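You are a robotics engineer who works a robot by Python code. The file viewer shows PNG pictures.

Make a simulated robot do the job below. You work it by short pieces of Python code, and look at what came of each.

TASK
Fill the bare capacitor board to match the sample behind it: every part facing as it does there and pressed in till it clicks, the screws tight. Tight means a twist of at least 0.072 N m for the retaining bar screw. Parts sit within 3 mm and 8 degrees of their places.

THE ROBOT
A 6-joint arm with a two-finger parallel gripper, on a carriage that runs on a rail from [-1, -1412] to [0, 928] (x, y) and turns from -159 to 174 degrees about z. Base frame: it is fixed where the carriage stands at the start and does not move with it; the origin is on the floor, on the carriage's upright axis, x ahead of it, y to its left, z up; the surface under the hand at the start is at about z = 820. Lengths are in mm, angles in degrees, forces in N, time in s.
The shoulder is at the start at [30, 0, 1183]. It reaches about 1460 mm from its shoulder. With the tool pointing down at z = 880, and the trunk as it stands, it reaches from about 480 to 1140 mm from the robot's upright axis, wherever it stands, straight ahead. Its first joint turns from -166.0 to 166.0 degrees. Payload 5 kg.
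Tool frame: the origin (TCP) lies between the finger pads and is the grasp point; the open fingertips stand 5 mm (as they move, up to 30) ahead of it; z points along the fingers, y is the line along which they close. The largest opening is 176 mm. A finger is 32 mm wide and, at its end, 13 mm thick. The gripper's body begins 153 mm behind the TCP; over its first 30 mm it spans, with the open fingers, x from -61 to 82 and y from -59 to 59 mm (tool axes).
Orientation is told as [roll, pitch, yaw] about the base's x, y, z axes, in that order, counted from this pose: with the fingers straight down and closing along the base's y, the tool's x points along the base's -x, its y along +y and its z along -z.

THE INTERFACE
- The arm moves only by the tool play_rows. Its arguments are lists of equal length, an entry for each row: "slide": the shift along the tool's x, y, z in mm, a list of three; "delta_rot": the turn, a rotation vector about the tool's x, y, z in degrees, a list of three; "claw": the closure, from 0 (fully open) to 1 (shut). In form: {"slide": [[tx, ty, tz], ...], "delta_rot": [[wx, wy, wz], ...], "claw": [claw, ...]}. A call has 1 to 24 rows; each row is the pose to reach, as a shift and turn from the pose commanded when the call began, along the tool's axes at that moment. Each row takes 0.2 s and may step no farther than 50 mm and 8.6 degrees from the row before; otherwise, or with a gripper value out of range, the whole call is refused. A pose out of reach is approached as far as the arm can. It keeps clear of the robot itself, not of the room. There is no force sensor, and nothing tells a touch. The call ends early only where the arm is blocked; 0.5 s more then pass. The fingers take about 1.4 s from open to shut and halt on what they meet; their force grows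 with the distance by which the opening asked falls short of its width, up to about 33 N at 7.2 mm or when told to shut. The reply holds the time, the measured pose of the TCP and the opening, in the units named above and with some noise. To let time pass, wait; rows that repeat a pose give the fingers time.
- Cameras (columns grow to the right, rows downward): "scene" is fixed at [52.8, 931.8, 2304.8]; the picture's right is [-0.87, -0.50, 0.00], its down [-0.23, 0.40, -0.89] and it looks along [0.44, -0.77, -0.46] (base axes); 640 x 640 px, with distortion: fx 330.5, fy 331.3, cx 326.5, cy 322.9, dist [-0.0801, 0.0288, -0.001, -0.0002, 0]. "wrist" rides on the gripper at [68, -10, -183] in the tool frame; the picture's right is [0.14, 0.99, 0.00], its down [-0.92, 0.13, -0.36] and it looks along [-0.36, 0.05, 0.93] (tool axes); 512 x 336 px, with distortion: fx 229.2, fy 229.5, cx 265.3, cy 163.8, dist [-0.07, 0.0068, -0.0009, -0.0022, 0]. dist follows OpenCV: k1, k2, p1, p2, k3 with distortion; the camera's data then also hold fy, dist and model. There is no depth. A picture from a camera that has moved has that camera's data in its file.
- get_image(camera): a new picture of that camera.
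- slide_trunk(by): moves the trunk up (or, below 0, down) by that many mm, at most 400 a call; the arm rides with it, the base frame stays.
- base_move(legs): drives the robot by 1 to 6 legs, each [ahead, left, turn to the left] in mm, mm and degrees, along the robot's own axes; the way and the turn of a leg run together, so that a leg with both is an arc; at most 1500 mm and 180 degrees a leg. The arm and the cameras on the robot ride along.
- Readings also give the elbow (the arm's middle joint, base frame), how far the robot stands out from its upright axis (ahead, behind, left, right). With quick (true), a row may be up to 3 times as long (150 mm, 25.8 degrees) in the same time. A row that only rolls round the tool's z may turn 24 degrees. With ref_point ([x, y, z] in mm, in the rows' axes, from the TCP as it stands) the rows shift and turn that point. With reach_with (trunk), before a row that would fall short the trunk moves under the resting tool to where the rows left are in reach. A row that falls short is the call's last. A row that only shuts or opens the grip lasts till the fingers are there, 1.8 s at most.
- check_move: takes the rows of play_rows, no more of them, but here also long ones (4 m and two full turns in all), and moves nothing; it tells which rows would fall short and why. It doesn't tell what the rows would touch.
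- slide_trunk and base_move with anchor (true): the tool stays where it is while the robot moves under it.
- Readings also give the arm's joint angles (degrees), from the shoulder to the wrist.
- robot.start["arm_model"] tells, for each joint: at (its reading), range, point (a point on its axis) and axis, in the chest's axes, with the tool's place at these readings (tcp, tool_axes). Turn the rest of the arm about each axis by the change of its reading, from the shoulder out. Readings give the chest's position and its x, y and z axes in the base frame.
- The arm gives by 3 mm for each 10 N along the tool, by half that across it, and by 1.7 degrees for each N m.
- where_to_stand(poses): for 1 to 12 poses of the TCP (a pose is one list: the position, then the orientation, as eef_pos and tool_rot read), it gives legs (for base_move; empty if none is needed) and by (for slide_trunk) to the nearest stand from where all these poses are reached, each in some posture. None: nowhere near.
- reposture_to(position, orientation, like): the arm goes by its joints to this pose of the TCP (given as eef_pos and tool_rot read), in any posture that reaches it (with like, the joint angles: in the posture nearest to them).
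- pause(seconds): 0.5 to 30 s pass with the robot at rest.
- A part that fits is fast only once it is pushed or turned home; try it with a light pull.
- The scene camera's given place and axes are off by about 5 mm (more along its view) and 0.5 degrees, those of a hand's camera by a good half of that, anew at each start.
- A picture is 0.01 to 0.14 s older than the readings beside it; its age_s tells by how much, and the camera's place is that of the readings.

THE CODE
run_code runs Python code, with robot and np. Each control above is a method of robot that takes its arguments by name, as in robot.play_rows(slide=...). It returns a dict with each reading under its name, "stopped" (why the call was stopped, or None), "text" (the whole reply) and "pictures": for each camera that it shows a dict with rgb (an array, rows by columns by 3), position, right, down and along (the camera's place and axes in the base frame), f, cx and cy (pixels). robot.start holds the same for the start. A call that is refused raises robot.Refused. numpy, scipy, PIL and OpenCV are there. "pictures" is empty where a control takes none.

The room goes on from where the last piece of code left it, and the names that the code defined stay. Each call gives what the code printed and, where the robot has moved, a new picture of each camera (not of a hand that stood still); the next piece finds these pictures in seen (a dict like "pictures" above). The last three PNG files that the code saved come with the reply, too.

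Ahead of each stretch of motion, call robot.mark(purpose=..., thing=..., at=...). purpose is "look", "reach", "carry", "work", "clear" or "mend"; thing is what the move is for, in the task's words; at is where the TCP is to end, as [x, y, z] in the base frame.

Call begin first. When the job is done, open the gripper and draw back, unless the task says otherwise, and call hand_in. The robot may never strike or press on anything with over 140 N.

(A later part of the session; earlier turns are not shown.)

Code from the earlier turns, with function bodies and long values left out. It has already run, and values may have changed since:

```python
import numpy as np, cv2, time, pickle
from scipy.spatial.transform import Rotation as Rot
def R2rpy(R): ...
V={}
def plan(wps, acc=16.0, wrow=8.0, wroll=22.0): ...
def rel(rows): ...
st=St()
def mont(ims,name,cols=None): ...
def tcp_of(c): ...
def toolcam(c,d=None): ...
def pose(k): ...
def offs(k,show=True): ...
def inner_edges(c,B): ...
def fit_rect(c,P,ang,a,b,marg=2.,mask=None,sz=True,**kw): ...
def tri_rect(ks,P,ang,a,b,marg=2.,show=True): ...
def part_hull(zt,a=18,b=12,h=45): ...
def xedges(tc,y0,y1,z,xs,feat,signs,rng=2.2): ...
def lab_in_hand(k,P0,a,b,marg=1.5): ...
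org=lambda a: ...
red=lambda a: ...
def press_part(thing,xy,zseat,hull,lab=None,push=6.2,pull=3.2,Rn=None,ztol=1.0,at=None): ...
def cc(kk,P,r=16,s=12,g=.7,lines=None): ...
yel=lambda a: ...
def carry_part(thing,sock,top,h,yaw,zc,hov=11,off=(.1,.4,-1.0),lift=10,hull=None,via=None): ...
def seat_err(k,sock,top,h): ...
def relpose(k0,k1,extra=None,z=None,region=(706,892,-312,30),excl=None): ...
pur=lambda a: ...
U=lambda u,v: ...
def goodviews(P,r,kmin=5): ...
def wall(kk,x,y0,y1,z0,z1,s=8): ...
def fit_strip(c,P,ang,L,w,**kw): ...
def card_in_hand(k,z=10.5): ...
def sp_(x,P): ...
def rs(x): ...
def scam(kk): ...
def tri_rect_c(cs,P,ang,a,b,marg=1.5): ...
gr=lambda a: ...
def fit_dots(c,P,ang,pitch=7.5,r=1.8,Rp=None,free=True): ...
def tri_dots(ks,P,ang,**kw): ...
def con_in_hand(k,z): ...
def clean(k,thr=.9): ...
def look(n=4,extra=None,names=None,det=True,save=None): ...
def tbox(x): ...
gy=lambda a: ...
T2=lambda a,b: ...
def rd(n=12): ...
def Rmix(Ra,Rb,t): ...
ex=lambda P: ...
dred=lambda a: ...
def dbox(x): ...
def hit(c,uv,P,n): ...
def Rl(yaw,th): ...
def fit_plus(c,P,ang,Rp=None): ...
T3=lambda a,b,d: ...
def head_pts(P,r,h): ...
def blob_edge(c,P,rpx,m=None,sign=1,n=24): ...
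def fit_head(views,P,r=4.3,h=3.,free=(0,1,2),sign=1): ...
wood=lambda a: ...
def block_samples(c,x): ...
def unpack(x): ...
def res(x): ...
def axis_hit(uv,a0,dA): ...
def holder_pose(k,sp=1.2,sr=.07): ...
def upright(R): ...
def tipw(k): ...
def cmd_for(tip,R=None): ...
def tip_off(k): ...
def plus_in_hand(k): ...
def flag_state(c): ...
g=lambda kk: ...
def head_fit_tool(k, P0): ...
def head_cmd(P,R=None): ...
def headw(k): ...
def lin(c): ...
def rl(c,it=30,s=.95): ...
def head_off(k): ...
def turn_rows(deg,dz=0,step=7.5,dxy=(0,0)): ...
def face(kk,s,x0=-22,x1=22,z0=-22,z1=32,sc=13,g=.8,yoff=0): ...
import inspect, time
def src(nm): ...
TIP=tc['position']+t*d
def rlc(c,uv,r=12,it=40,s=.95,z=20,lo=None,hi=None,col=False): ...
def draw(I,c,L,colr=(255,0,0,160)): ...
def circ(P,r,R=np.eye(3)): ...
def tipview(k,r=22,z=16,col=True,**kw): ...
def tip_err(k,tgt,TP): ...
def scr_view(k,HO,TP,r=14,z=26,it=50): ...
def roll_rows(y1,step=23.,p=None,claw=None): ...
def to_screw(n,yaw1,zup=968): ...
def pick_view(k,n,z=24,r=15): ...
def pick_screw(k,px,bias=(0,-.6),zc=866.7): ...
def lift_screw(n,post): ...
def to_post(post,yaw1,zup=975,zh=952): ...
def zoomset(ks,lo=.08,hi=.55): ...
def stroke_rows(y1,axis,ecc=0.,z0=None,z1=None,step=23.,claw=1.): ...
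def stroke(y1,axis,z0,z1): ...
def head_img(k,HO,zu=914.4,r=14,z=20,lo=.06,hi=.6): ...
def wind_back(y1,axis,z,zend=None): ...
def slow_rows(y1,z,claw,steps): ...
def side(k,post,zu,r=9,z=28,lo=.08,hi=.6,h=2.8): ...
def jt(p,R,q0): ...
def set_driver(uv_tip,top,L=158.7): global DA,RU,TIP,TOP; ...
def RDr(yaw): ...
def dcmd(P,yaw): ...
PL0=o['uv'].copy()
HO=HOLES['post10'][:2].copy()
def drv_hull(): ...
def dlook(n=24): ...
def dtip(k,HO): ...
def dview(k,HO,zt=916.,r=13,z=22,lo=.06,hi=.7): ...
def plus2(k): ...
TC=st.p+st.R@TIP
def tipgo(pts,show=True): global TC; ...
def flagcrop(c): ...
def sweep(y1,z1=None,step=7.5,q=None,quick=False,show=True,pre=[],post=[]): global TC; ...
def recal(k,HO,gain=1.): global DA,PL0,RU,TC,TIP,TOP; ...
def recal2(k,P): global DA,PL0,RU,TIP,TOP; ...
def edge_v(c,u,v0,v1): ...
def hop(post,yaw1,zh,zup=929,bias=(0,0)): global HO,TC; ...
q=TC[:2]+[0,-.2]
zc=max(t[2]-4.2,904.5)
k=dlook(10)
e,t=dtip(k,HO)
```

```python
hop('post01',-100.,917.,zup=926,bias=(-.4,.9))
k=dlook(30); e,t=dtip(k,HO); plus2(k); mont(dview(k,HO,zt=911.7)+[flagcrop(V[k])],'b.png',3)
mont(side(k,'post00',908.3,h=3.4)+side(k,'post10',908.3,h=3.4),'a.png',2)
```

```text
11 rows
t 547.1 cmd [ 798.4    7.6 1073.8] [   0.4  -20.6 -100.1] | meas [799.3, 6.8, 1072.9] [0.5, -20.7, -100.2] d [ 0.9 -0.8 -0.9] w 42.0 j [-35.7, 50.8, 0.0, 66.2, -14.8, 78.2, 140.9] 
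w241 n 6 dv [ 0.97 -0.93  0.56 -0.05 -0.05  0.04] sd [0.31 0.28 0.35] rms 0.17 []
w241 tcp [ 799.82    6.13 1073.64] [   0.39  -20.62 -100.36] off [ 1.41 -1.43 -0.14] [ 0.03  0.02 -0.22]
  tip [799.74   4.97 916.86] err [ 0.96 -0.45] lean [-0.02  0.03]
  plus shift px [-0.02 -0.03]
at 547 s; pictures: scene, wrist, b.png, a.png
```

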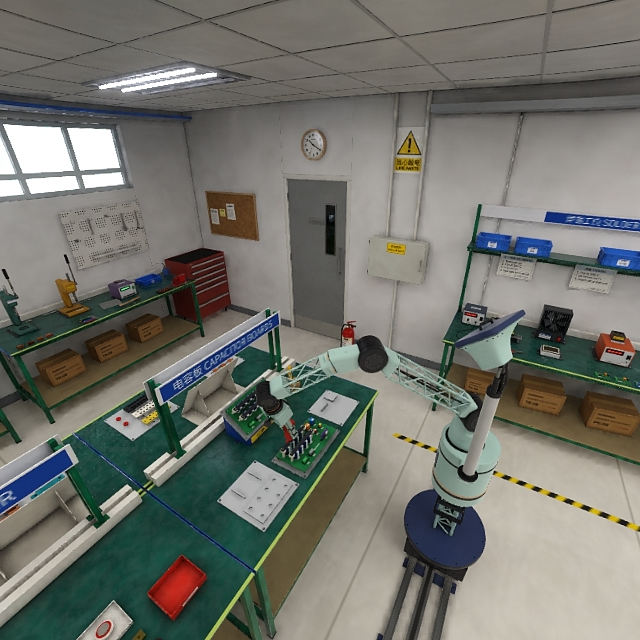

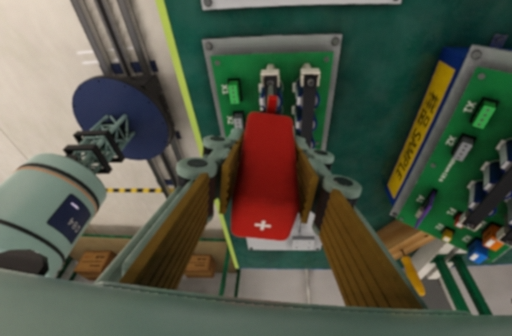

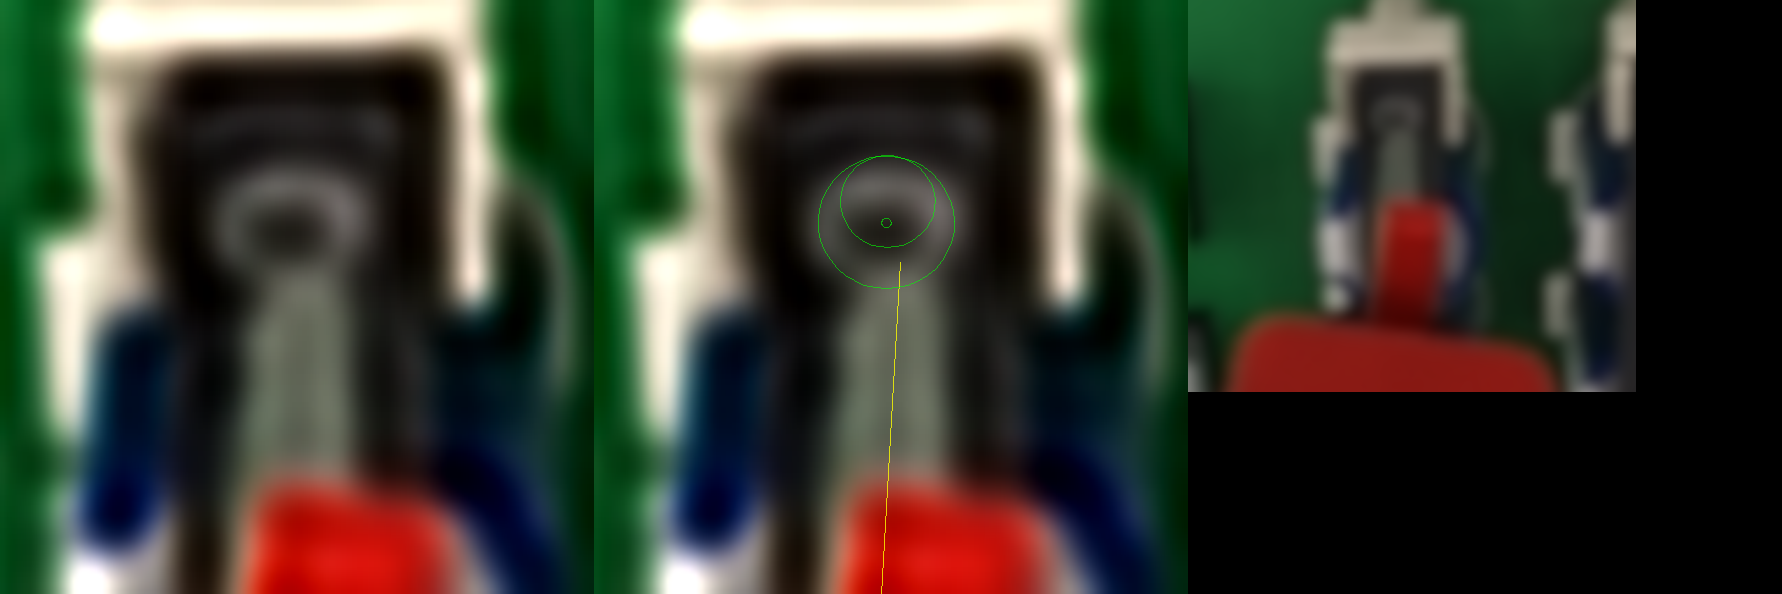

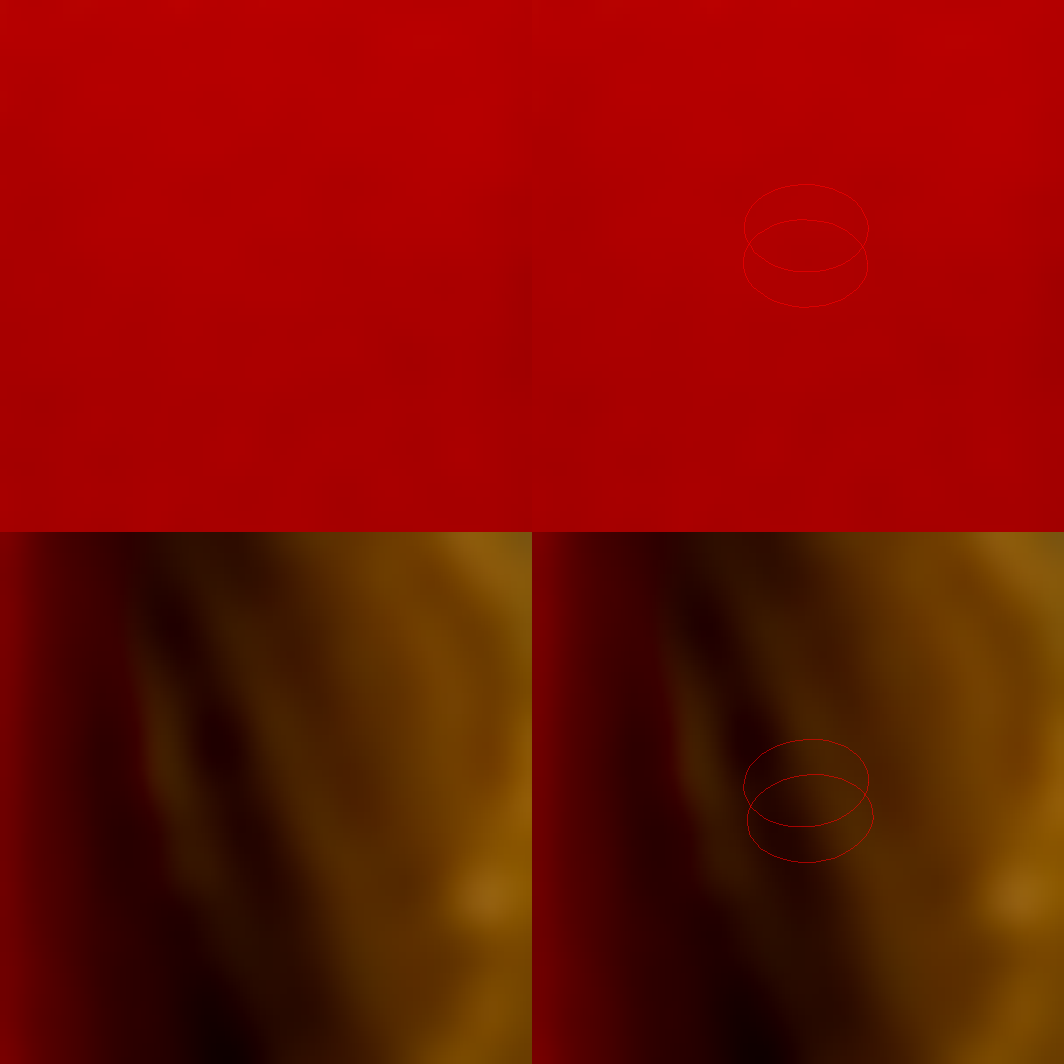

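```python
robot.mark(purpose='work',thing='retaining bar screw',at=[798.8,6.4,1064.5])
q=TC[:2]-e*.6
tipgo([np.r_[q,z] for z in (915.4,913.6,911.8,910.2,908.8)])
k=dlook(10); e,t=dtip(k,HO); plus2(k); ims=dview(k,HO,zt=911.7)+[flagcrop(V[k])]; mont(ims,'b.png',3)
```

```text
t 548.4 cmd [ 797.8    7.8 1065.6] [   0.4  -20.6 -100.1] | meas [797.0, 7.3, 1065.7] [0.5, -20.5, -100.3] d [-0.8 -0.5  0.1] w 42.0 j [-35.8, 50.9, 0.0, 67.0, -14.8, 77.3, 141.3] 
w242 n 6 dv [-0.12 -0.92  0.4  -0.02  0.04  0.05] sd [0.3  0.29 0.35] rms 0.18 []
w242 tcp [ 797.79    6.6  1065.59] [   0.48  -20.56 -100.38] off [-0.05 -1.23  0.01] [ 0.08 -0.08 -0.22]
  tip [797.95   5.58 908.81] err [-0.82  0.16] lean [0.08 0.08]
  plus shift px [-0.02 -0.04]
at 548 s; pictures: scene, wrist, b.png
```

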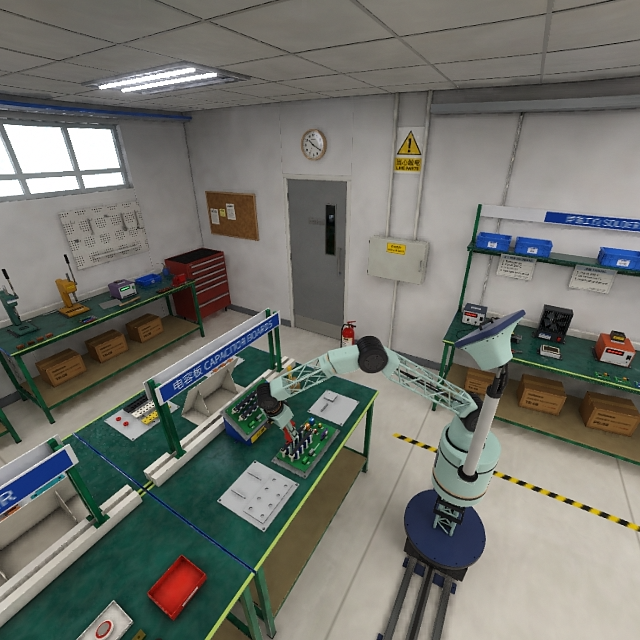

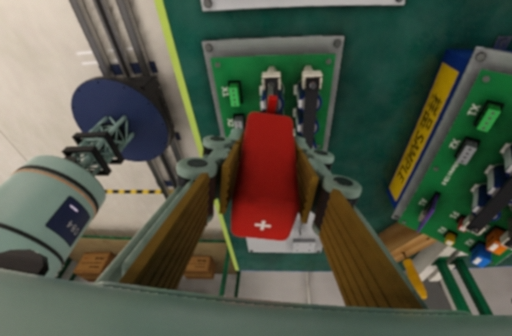

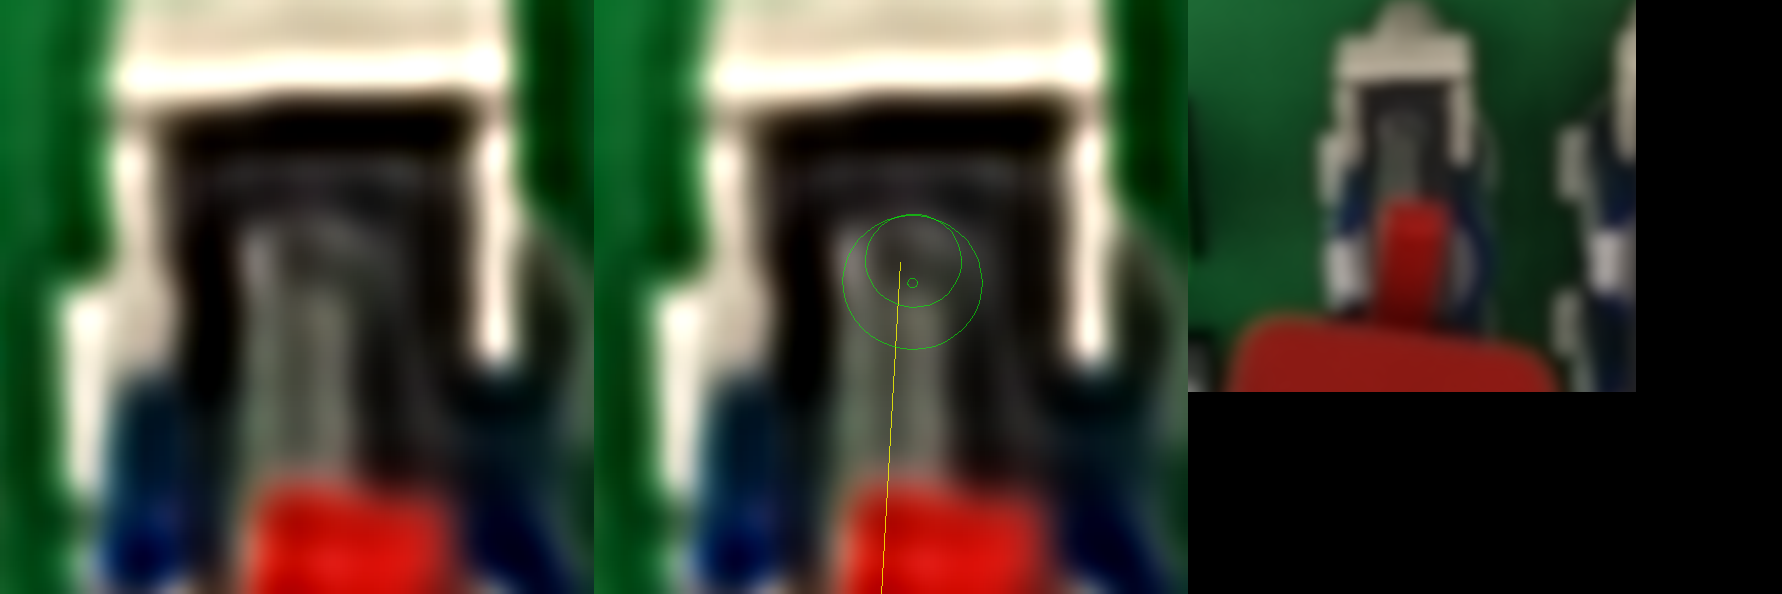

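```python
def quick_state():
    ps=[robot.get_image(camera='wrist')['pictures']['wrist'] for _ in range(5)]
    return ps
def drive(q,zs,zfin,maxit=5):
    tipgo([np.r_[q,z] for z in zs]); ks=[]
    for it in range(maxit):
        k=dlook(6); e,t=dtip(k,HO); o=plus2(k); dp,dr=offs(k,False); ks.append(k)
        if dr[2]>.1 and t[2]<908.6: print('  kick',round(dr[2],2)); break
        z=max(zfin,t[2]-4.4); tipgo([np.r_[q,zz] for zz in np.linspace(TC[2],z,5)[1:]])
    return k
q=TC[:2]+[.45,-.1]
k=drive(q,(907.4,906.,905.,904.6,904.6,904.6,904.6),904.4,maxit=3)
tipgo([np.r_[q,907.],np.r_[q,909.5]])
mont(dview(k,HO,zt=911.7)+[flagcrop(V[k])],'b.png',3)
```

```text
t 549.9 cmd [ 798.3    7.7 1061.4] [   0.4  -20.6 -100.1] | meas [798.8, 7.6, 1065.5] [0.6, -20.8, -100.0] d [ 0.5 -0.1  4.1] w 42.0 j [-35.9, 51.0, 0.0, 66.9, -15.1, 77.3, 141.1] 
w243 n 6 dv [-0.57 -1.19  0.36 -0.04  0.06  0.02] sd [0.31 0.28 0.35] rms 0.16 []
w243 tcp [ 798.46    7.03 1064.19] [   0.55  -20.81 -100.11] off [ 0.18 -0.7   2.81] [-0.18 -0.1   0.09]
  tip [798.72   5.29 907.41] err [-0.06 -0.13] lean [ 0.11 -0.18]
  plus shift px [-0.05 -0.01]
t 552.9 cmd [ 798.3    7.7 1061.2] [   0.4  -20.6 -100.1] | meas [798.5, 7.4, 1065.3] [0.5, -20.8, -100.2] d [ 0.2 -0.3  4.1] w 42.0 j [-35.8, 51.1, 0.0, 66.8, -14.9, 77.4, 141.3] 
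w244 n 6 dv [ 0.61 -2.18 -0.49 -0.07  0.02 -0.01] sd [0.31 0.29 0.37] rms 0.21 []
w244 tcp [ 797.93    6.77 1064.78] [   0.44  -20.71 -100.37] off [-0.35 -0.96  3.6 ] [-0.07 -0.01 -0.22]
  tip [797.93   5.35 908.  ] err [-0.85 -0.07] lean [ 0.01 -0.07]
  plus shift px [-0.76  1.36]
t 555.5 cmd [ 798.3    7.7 1061.2] [   0.4  -20.6 -100.1] | meas [798.8, 7.7, 1063.7] [0.3, -20.8, -100.0] d [ 0.5 -0.   2.5] w 42.0 j [-35.9, 51.3, 0.0, 66.7, -14.9, 77.6, 141.0] 
w245 n 6 dv [ 0.47 -1.46  0.48 -0.04 -0.01 -0.03] sd [0.3  0.28 0.34] rms 0.17 []
w245 tcp [ 798.26    6.99 1062.31] [   0.34  -20.91 -100.02] off [-0.03 -0.74  1.13] [-0.25  0.11  0.1 ]
  tip [797.93   5.07 905.54] err [-0.85 -0.35] lean [-0.11 -0.25]
  plus shift px [-0.75  2.  ]
  kick 0.1
t 556.3 cmd [ 798.3    7.7 1066.3] [   0.4  -20.6 -100.1] | meas [799.6, 8.8, 1067.5] [0.5, -20.4, -100.3] d [1.3 1.1 1.2] w 42.0 j [-35.7, 51.0, 0.0, 66.6, -14.7, 77.6, 141.1]
at 556 s; pictures: scene, wrist, b.png
```

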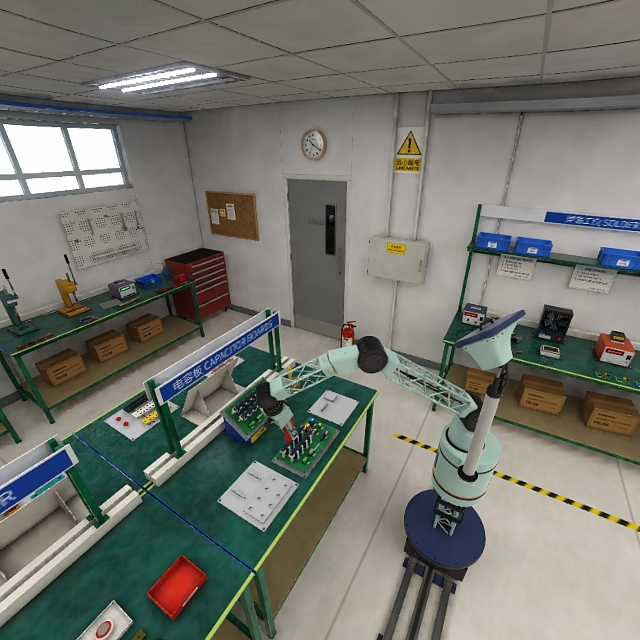

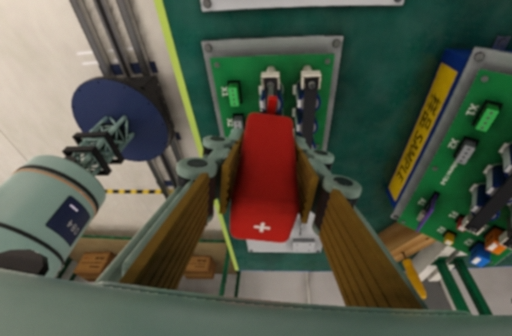

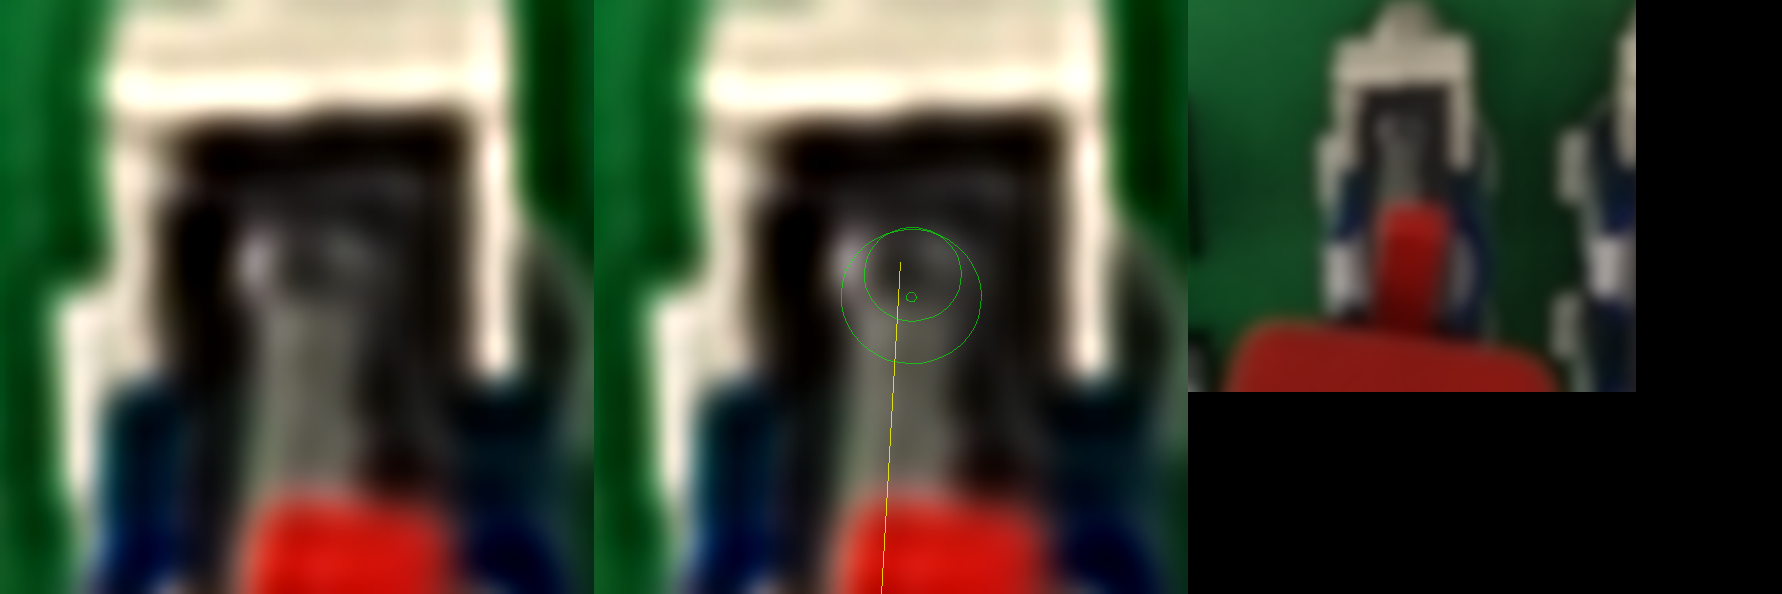

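```python
for kk in ['w242','w245']: print(kk,edge_v(V[kk],(271,272),88,100),edge_v(V[kk],(254,255,256),104,118))
recal2(k,np.r_[HO,906.8])
hop('post11',-100.,920.5,zup=926,bias=(-.5,.9))
k=dlook(30); e,t=dtip(k,HO); plus2(k); mont(dview(k,HO,zt=915.5)+[flagcrop(V[k])],'b.png',3)
mont(side(k,'post01',908.3,h=3.4),'a.png',2)
```

```text
w242 94.74999999999962 111.34999999999958
w245 95.34999999999958 112.14999999999954
  plus shift px [-0.75  2.  ]
  TIP [ 5.4140e+01 -9.0000e-02  1.4579e+02] TOP [-24.83   0.25 -61.22] uv [271.01  84.53] rpy [  0.1  -20.88  -0.03]
7 rows
t 558.2 cmd [ 854.3    7.7 1076. ] [   0.1  -20.9 -100. ] | meas [855.1, 7.6, 1076.7] [0.0, -20.7, -100.3] d [ 0.8 -0.1  0.7] w 42.0 j [-33.9, 55.7, 0.0, 54.9, -14.9, 84.3, 137.5] 
w246 n 6 dv [ 0.75 -1.56  0.12 -0.05 -0.04  0.05] sd [0.32 0.29 0.35] rms 0.26 [('t10', [0.4, -0.6])]
w246 tcp [ 854.56    5.94 1077.01] [ 2.000e-02 -2.075e+01 -1.002e+02] off [ 0.24 -1.78  1.  ] [ 0.14  0.04 -0.19]
  tip [854.35   4.94 921.5 ] err [-0.38 -0.49] lean [-0.04  0.14]
  plus shift px [-0.02 -0.  ]
at 558 s; pictures: scene, wrist, b.png, a.png
```

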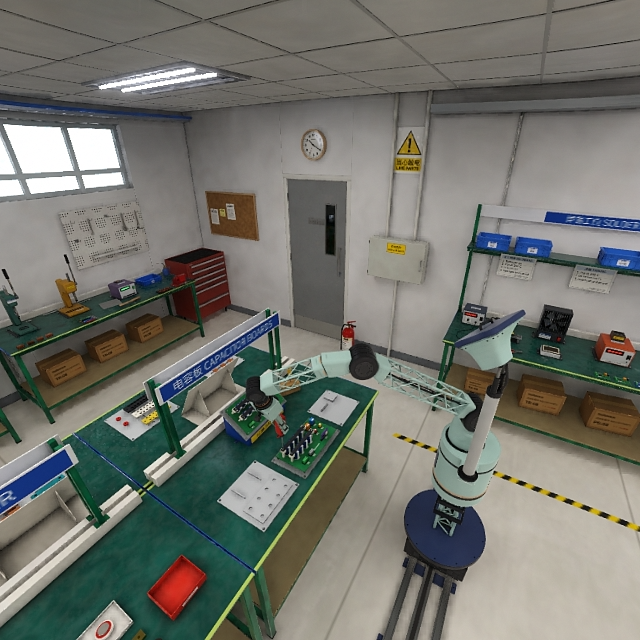

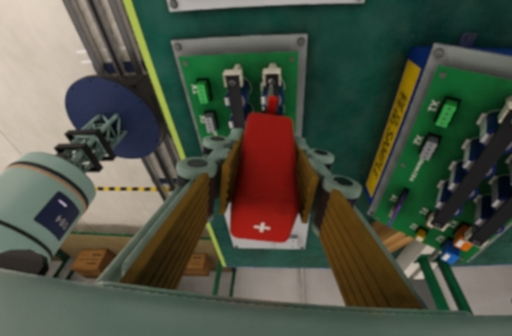

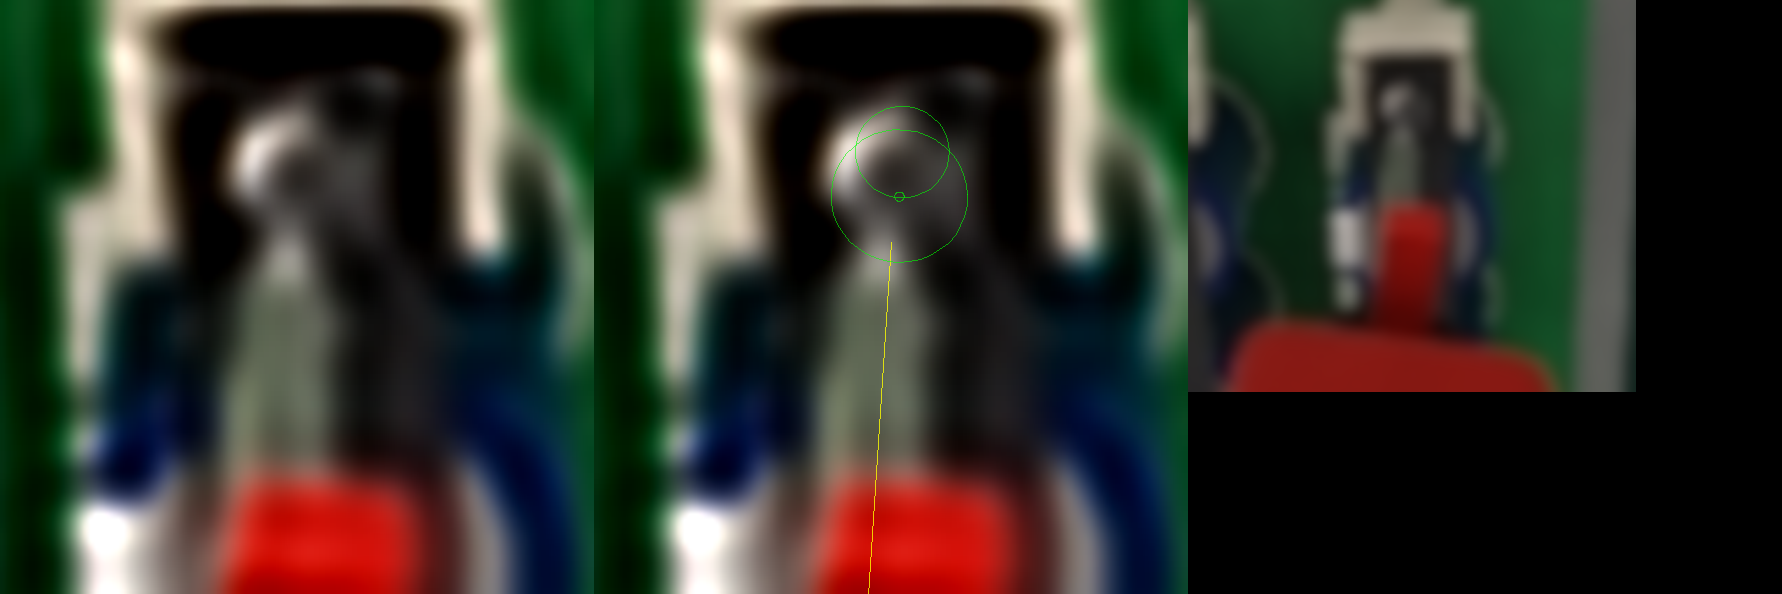

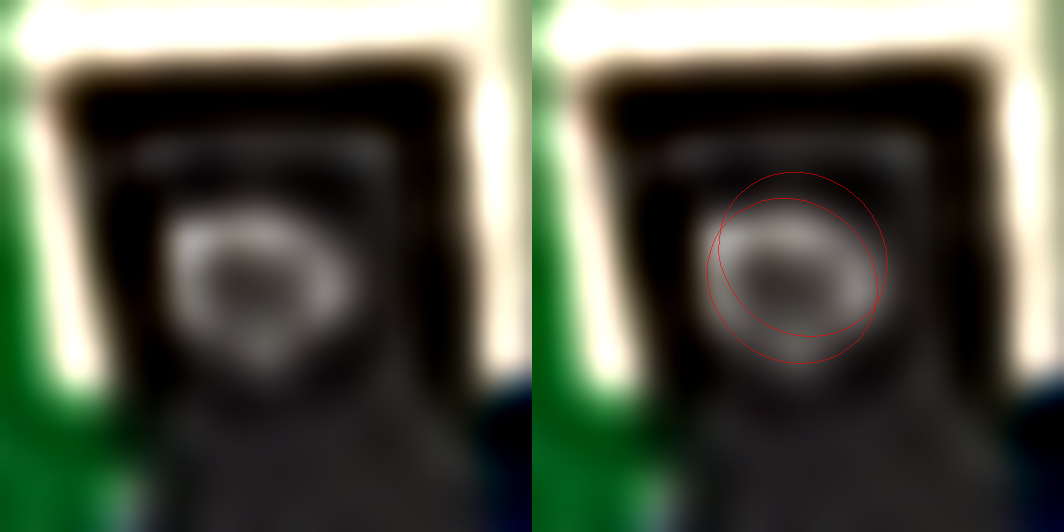

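```python
robot.mark(purpose='work',thing='retaining bar screw',at=[854.7,6.4,1063])
tc_old=TC.copy(); R=RDr(st.yaw); TIP=TIP+[0,-.5,0]; TC=TC+R@np.array([0,-.5,0])
e,t=dtip(k,HO); q=TC[:2]-e*.6
tipgo([np.r_[q,z] for z in (919.,917.,915.,913.2,911.6)])
k=dlook(10); e,t=dtip(k,HO); plus2(k); mont(dview(k,HO,zt=915.)+[flagcrop(V[k])],'b.png',3)
```

```text
tip [853.86   5.03 921.5 ] err [-0.87 -0.4 ] lean [-0.04  0.14]
t 559.5 cmd [ 854.8    8.  1067.1] [   0.1  -20.9 -100. ] | meas [856.8, 7.6, 1069.4] [-0.2, -20.9, -100.0] d [ 2.  -0.4  2.3] w 42.0 j [-33.9, 56.3, 0.0, 54.7, -14.9, 84.1, 137.5] 
w247 n 6 dv [ 0.57 -1.23 -0.05 -0.02 -0.04  0.01] sd [0.32 0.28 0.35] rms 0.23 [('t10', [0.3, -0.5])]
w247 tcp [ 856.25    7.38 1067.48] [  -0.11  -20.97 -100.15] off [ 1.41 -0.58  0.37] [-0.05  0.2  -0.19]
  tip [855.12   5.93 911.97] err [0.39 0.5 ] lean [-0.2  -0.05]
  plus shift px [-0.02  0.03]
at 560 s; pictures: scene, wrist, b.png
```

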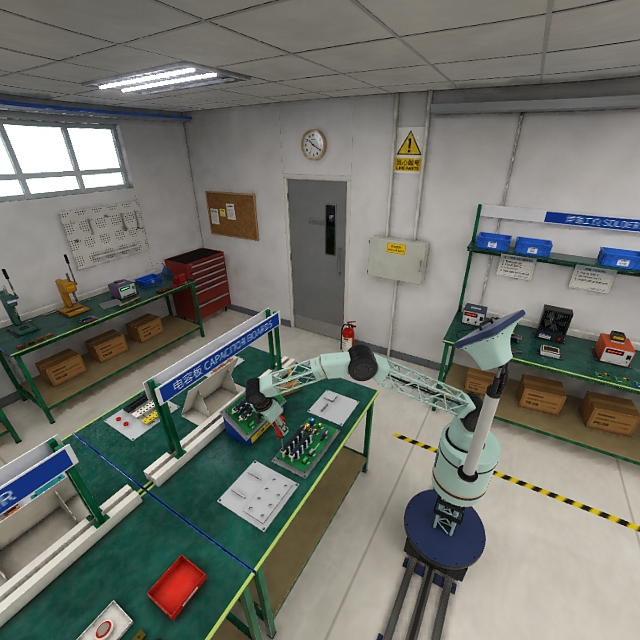

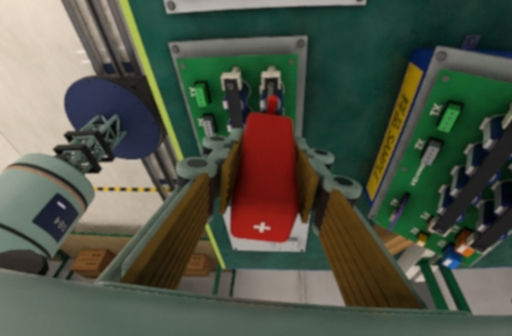

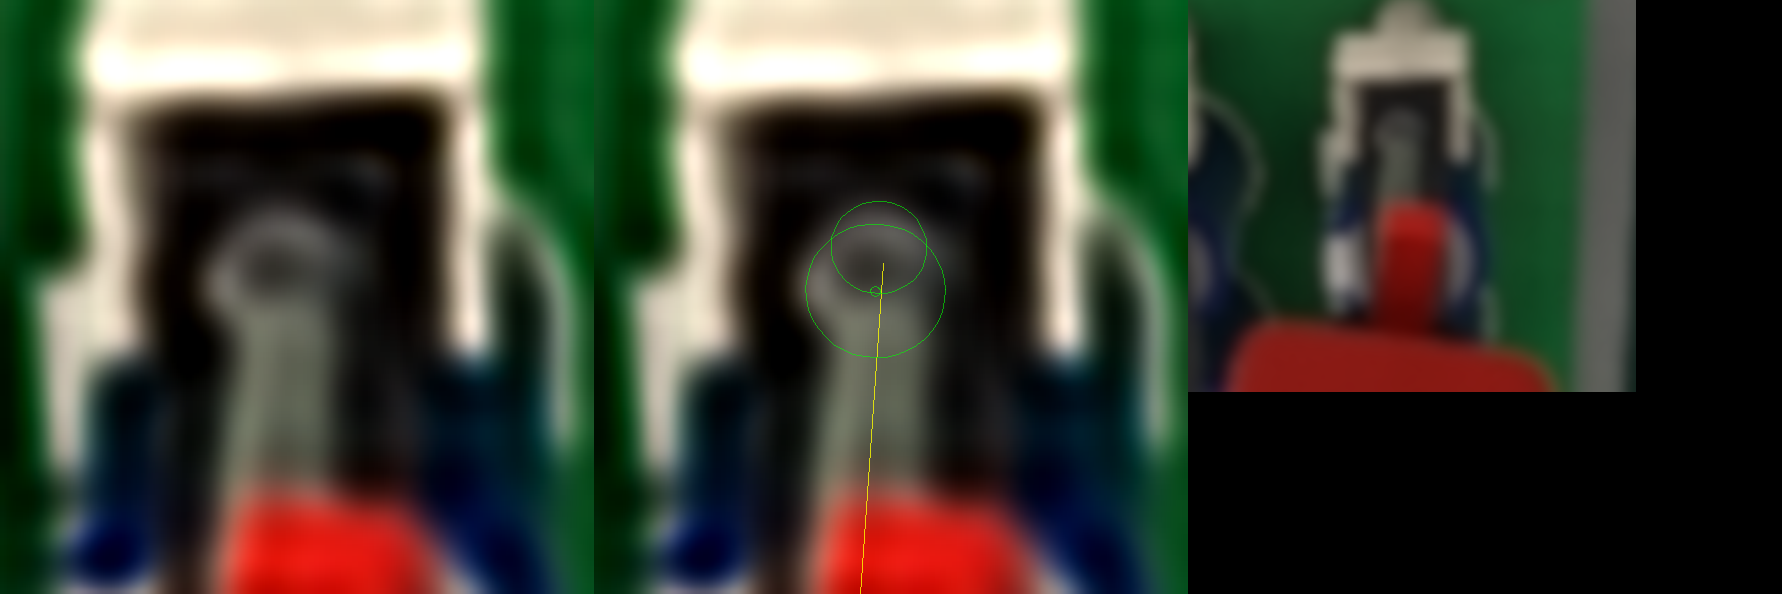

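```python
q=TC[:2]+[-.3,-.3]
zs=[910.,908.6]+list(np.linspace(908.,904.9,22))
tipgo([np.r_[q,z] for z in zs])
for it in range(3):
    k=dlook(5); e,t=dtip(k,HO); dp,dr=offs(k,False)
    if dr[2]>.03 and t[2]<908.2: print('  kick',round(dr[2],2)); tipgo([np.r_[q,907.],np.r_[q,909.5]]); break
    tipgo([np.r_[q,904.7]]*3)
plus2(k); mont(dview(k,HO,zt=911.7)+[flagcrop(V[k])],'b.png',3)
```

```text
t 564.7 cmd [ 854.5    7.7 1060.4] [   0.1  -20.9 -100. ] | meas [855.8, 7.8, 1063.8] [-0.3, -21.2, -100.1] d [1.3 0.1 3.4] w 42.0 j [-33.9, 56.8, 0.0, 54.2, -14.9, 84.5, 137.5] 
w248 n 6 dv [ 0.3  -1.39  1.   -0.04 -0.01  0.05] sd [0.31 0.27 0.33] rms 0.28 [('t10', [0.5, -0.7])]
w248 tcp [ 856.46    7.11 1063.49] [  -0.33  -21.21 -100.11] off [ 1.92 -0.55  3.08] [-0.25  0.45 -0.23]
  tip [854.66   5.13 908.  ] err [-0.07 -0.3 ] lean [-0.45 -0.25]
t 566.6 cmd [ 854.5    7.7 1060.2] [   0.1  -20.9 -100. ] | meas [856.4, 7.3, 1062.8] [-0.3, -21.1, -100.1] d [ 1.9 -0.4  2.6] w 42.0 j [-33.9, 56.6, 0.0, 54.7, -14.9, 84.0, 137.6] 
w249 n 6 dv [-0.03 -0.68  0.14  0.01  0.01  0.04] sd [0.31 0.27 0.33] rms 0.27 [('t10', [0.5, -0.6])]
w249 tcp [ 855.92    6.95 1062.81] [  -0.17  -21.1  -100.12] off [ 1.38 -0.71  2.6 ] [-0.17  0.28 -0.18]
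  tip [854.57   5.19 907.31] err [-0.16 -0.24] lean [-0.28 -0.17]
t 568.2 cmd [ 854.5    7.7 1060.2] [   0.1  -20.9 -100. ] | meas [856.5, 8.6, 1062.0] [-0.1, -20.9, -100.1] d [2.  0.9 1.8] w 42.0 j [-33.9, 56.6, 0.0, 54.9, -15.0, 83.8, 137.6] 
w250 n 6 dv [ 0.79 -0.49 -0.04  0.02 -0.05  0.02] sd [0.31 0.27 0.33] rms 0.22 [('t10', [0.3, -0.6])]
w250 tcp [ 855.67    6.71 1062.28] [-1.0000e-01 -2.1000e+01 -1.0008e+02] off [ 1.13 -0.95  2.07] [-0.09  0.2  -0.12]
  tip [854.53   5.17 906.78] err [-0.2  -0.26] lean [-0.2  -0.09]
t 569.7 cmd [ 854.5    7.7 1060.2] [   0.1  -20.9 -100. ] | meas [856.3, 8.4, 1062.4] [0.1, -20.9, -100.0] d [1.8 0.7 2.2] w 42.0 j [-34.0, 56.5, 0.0, 55.1, -15.1, 83.6, 137.6] 
  plus shift px [-0.06  0.05]
at 570 s; pictures: scene, wrist, b.png
```

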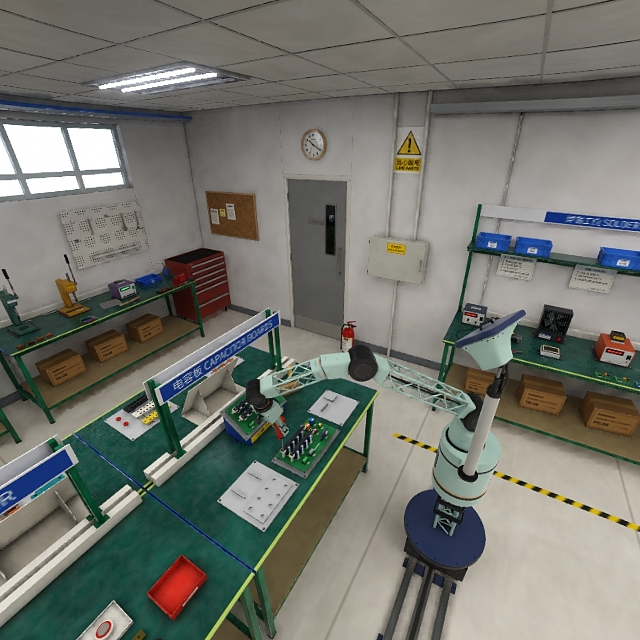

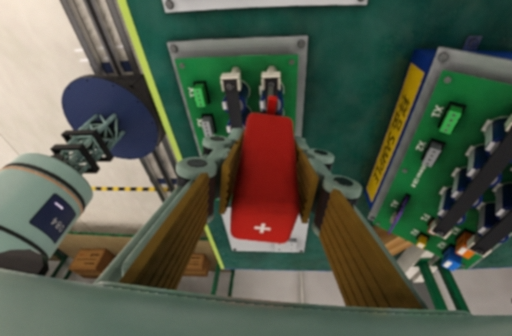

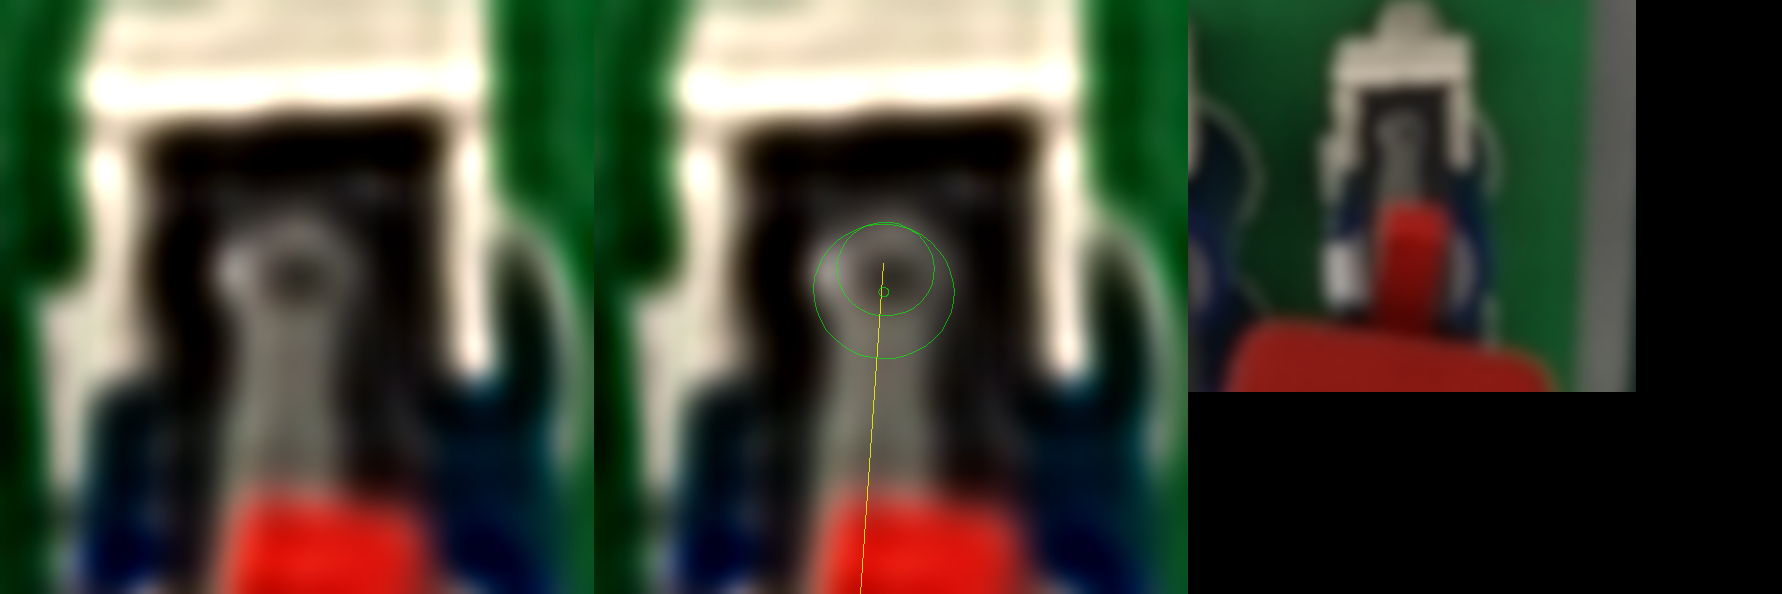

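```python
k=dlook(8); e,t=dtip(k,HO); plus2(k); mont(dview(k,HO,zt=911.7)+[flagcrop(V[k])],'b.png',3)
```

```text
w251 n 6 dv [ 0.26 -0.36  0.    0.02 -0.    0.04] sd [0.31 0.27 0.33] rms 0.31 [('t10', [0.6, -0.8])]
w251 tcp [ 856.03    6.78 1062.07] [ 6.0000e-02 -2.1160e+01 -1.0019e+02] off [ 1.48 -0.88  1.86] [-0.27  0.08 -0.17]
  tip [855.22   4.76 906.57] err [ 0.49 -0.67] lean [-0.08 -0.27]
  plus shift px [0.58 1.62]
at 572 s; pictures: b.png
```

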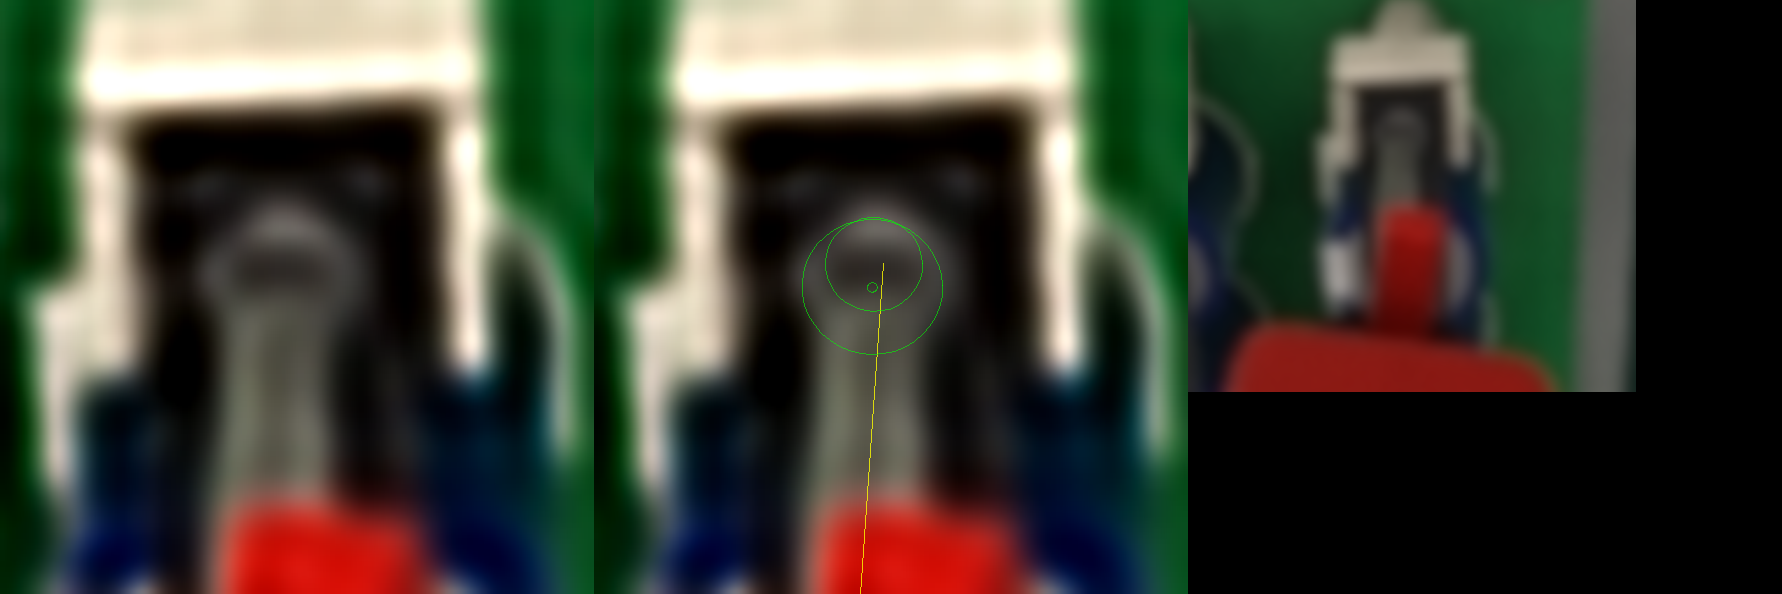

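```python
def sample(n=30):
    out=[]; t0=time.time()
    for i in range(n):
        r=robot.get_image(camera='wrist'); c=dict(r['pictures']['wrist']); p,R=tcp_of(c)
        dr=np.degrees(Rot.from_matrix(R@st.R.T).as_rotvec()); out.append((time.time()-t0,dr[2],p[2],c,r.get('time')))
    return out
S0=sample(6)
tipgo([np.r_[q,903.4],np.r_[q,902.6]])
S1=sample(24)
tipgo([np.r_[q,906.],np.r_[q,909.5]])
S2=sample(6)
for S_ in (S0,S1,S2): print([(round(a,2),round(b,2),round(c_,1),t_) for a,b,c_,_,t_ in S_])
```

```text
t 573.5 cmd [ 854.5    7.7 1058.1] [   0.1  -20.9 -100. ] | meas [856.9, 6.2, 1061.3] [0.2, -20.9, -99.6] d [ 2.4 -1.5  3.2] w 42.0 j [-34.0, 56.4, 0.0, 55.5, -15.2, 83.1, 137.5] 
t 574.7 cmd [ 854.5    7.7 1065. ] [   0.1  -20.9 -100. ] | meas [855.7, 6.9, 1066.5] [0.1, -20.7, -100.3] d [ 1.2 -0.8  1.5] w 42.0 j [-33.8, 56.1, 0.0, 55.4, -14.9, 83.3, 137.7] 
[(3.7, np.float64(0.04), np.float64(1060.7), None), (4.11, np.float64(0.04), np.float64(1060.7), None), (4.47, np.float64(0.04), np.float64(1060.7), None), (4.8, np.float64(0.04), np.float64(1060.7), None), (5.12, np.float64(0.04), np.float64(1060.7), None), (5.41, np.float64(0.04), np.float64(1060.7), None)]
[(1.28, np.float64(0.15), np.float64(1060.7), None), (2.07, np.float64(0.17), np.float64(1060.7), None), (3.06, np.float64(0.19), np.float64(1060.7), None), (4.15, np.float64(0.26), np.float64(1060.7), None), (4.95, np.float64(0.29), np.float64(1060.7), None), (5.71, np.float64(0.31), np.float64(1060.7), None), (6.44, np.float64(0.45), np.float64(1061.9), None), (7.48, np.float64(0.5), np.float64(1062.4), None), (8.3, np.float64(0.61), np.float64(1061.7), None), (9.13, np.float64(0.62), np.float64(1061.7), None), (10.27, np.float64(0.5), np.float64(1061.8), None), (10.99, np.float64(0.42), np.float64(1061.6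), None), (11.98, np.float64(0.22), np.float64(1061.1), None), (12.68, np.float64(0.17), np.float64(1061.2), None), (13.4, np.float64(0.13), np.float64(1061.2), None), (14.44, np.float64(0.08), np.float64(1061.3), None), (15.24, np.float64(0.03), np.float64(1061.5), None), (15.96, np.float64(-0.0), np.float64(1061.5), None), (17.02, np.float64(-0.04), np.float64(1061.4), None), (17.73, np.float64(-0.07), np.float64(1061.5), None), (18.7, np.float64(-0.06), np.float64(1060.9), None), (19.51, np.float64(-0.1), np.float64(1061.0), None), (20.28, np.float64(-0.12), np.float64(1060.9), None), (21.27, np.float64(-0.13), np.float64(1060.9), None)]
[(1.15, np.float64(-0.3), np.float64(1065.0), None), (1.55, np.float64(-0.3), np.float64(1065.0), None), (1.87, np.float64(-0.3), np.float64(1065.0), None), (2.16, np.float64(-0.3), np.float64(1065.0), None), (2.44, np.float64(-0.3), np.float64(1065.0), None), (2.72, np.float64(-0.3), np.float64(1065.0), None)]
at 575 s; pictures: scene, wrist
```

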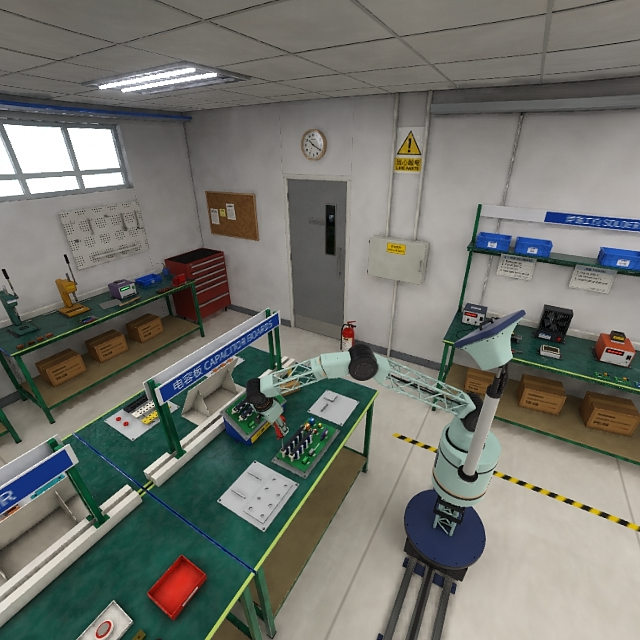

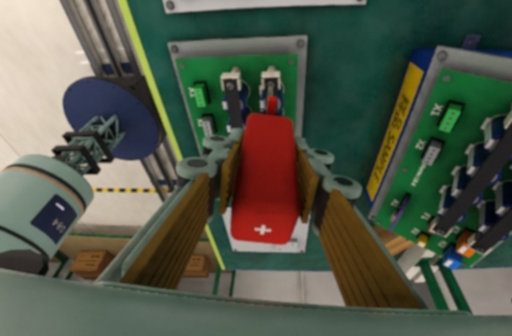

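```python
k=dlook(10); o=plus2(k); tc=toolcam(V[k])
print(edge_v(V[k],(271,272),88,100),edge_v(V[k],(254,255,256),104,118))
# creep so far: about 0.45 mm along the axis for each pixel of the top mark
s=0.45*(o['uv'][1]-PL0[1]); p,R=pose(k); recal2(k,p+R@(TIP-DA*s))
robot.mark(purpose='carry',thing='screwdriver',at=[1206,-426,982])
t0=st.p+st.R@TIP
pA,RA=dcmd(np.r_[t0[:2],940],st.yaw); pB,RB=dcmd([985,-385,955],-55.); pC,RC=dcmd([1180,-420,925],-30.); pD,RDD=dcmd([1205.3,-426.3,905],-29.)
rows=plan([dict(p=st.p+[0,0,8],R=st.R,v=8,r=1),dict(p=pA,R=RA,r=16,v=16),dict(p=pB,R=RB,r=110),dict(p=pC,R=RC,r=20),dict(p=pD,R=RDD,v=14)])
for p,R,c in rows: print(np.round(p+R@TIP,1),np.round(R2rpy(R),1))
print(len(rows),robot.check_move(**rel(rows))['text'])
```

```text
w252 n 6 dv [-0.33 -1.09  0.11 -0.03  0.04  0.07] sd [0.31 0.27 0.34] rms 0.23 [('t10', [0.5, -0.4])]
w252 tcp [ 855.97    5.9  1065.09] [ 7.0000e-02 -2.0720e+01 -1.0025e+02] off [ 1.43 -1.76  0.08] [ 0.16 -0.01 -0.23]
  plus shift px [0.75 2.38]
95.69999999999956 112.59999999999951
  plus shift px [0.75 2.38]
  TIP [ 53.76  -0.59 144.79] TOP [-26.11   0.92 -61.87] uv [270.62  84.8 ] rpy [  0.42 -21.13  -0.15]
[854.    6.4 916.4] [   0.1  -20.9 -100. ]
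[854.    6.4 927.8] [   0.2  -21.  -100.1]
[856.6  -1.6 940.2] [  0.4 -21.1 -99.2]
[865.7 -28.7 941.3] [  0.4 -21.1 -96.1]
[879.2 -68.9 942.9] [  0.4 -21.1 -91.5]
[ 893.4 -111.4  944.5] [  0.4 -21.1 -86.6]
[ 907.7 -154.   946.1] [  0.4 -21.1 -81.7]
[ 921.9 -196.5  947.8] [  0.4 -21.1 -76.8]
[ 936.1 -239.   949.4] [  0.4 -21.1 -71.9]
[ 950.4 -281.5  951. ] [  0.4 -21.1 -67.1]
[ 967.4 -322.9  952.1] [  0.4 -21.1 -62. ]
[ 994.  -358.8  951. ] [  0.4 -21.1 -56.4]
[1030.  -385.1  947.3] [  0.4 -21.1 -50.1]
[1071.8 -400.3  941.6] [  0.4 -21.1 -44. ]
[1115.5 -408.4  934.9] [  0.4 -21.1 -38.4]
[1153.6 -415.3  929.1] [  0.4 -21.1 -33.5]
[1176.6 -419.6  923.7] [  0.4 -21.1 -30.5]
[1188.7 -422.2  917.6] [  0.4 -21.1 -29.8]
[1199.5 -424.9  909.6] [  0.4 -21.1 -29.4]
[1205.3 -426.3  905. ] [  0.4 -21.1 -29.1]
20 every row is in reach
at 575 s; pictures: scene, wrist
```

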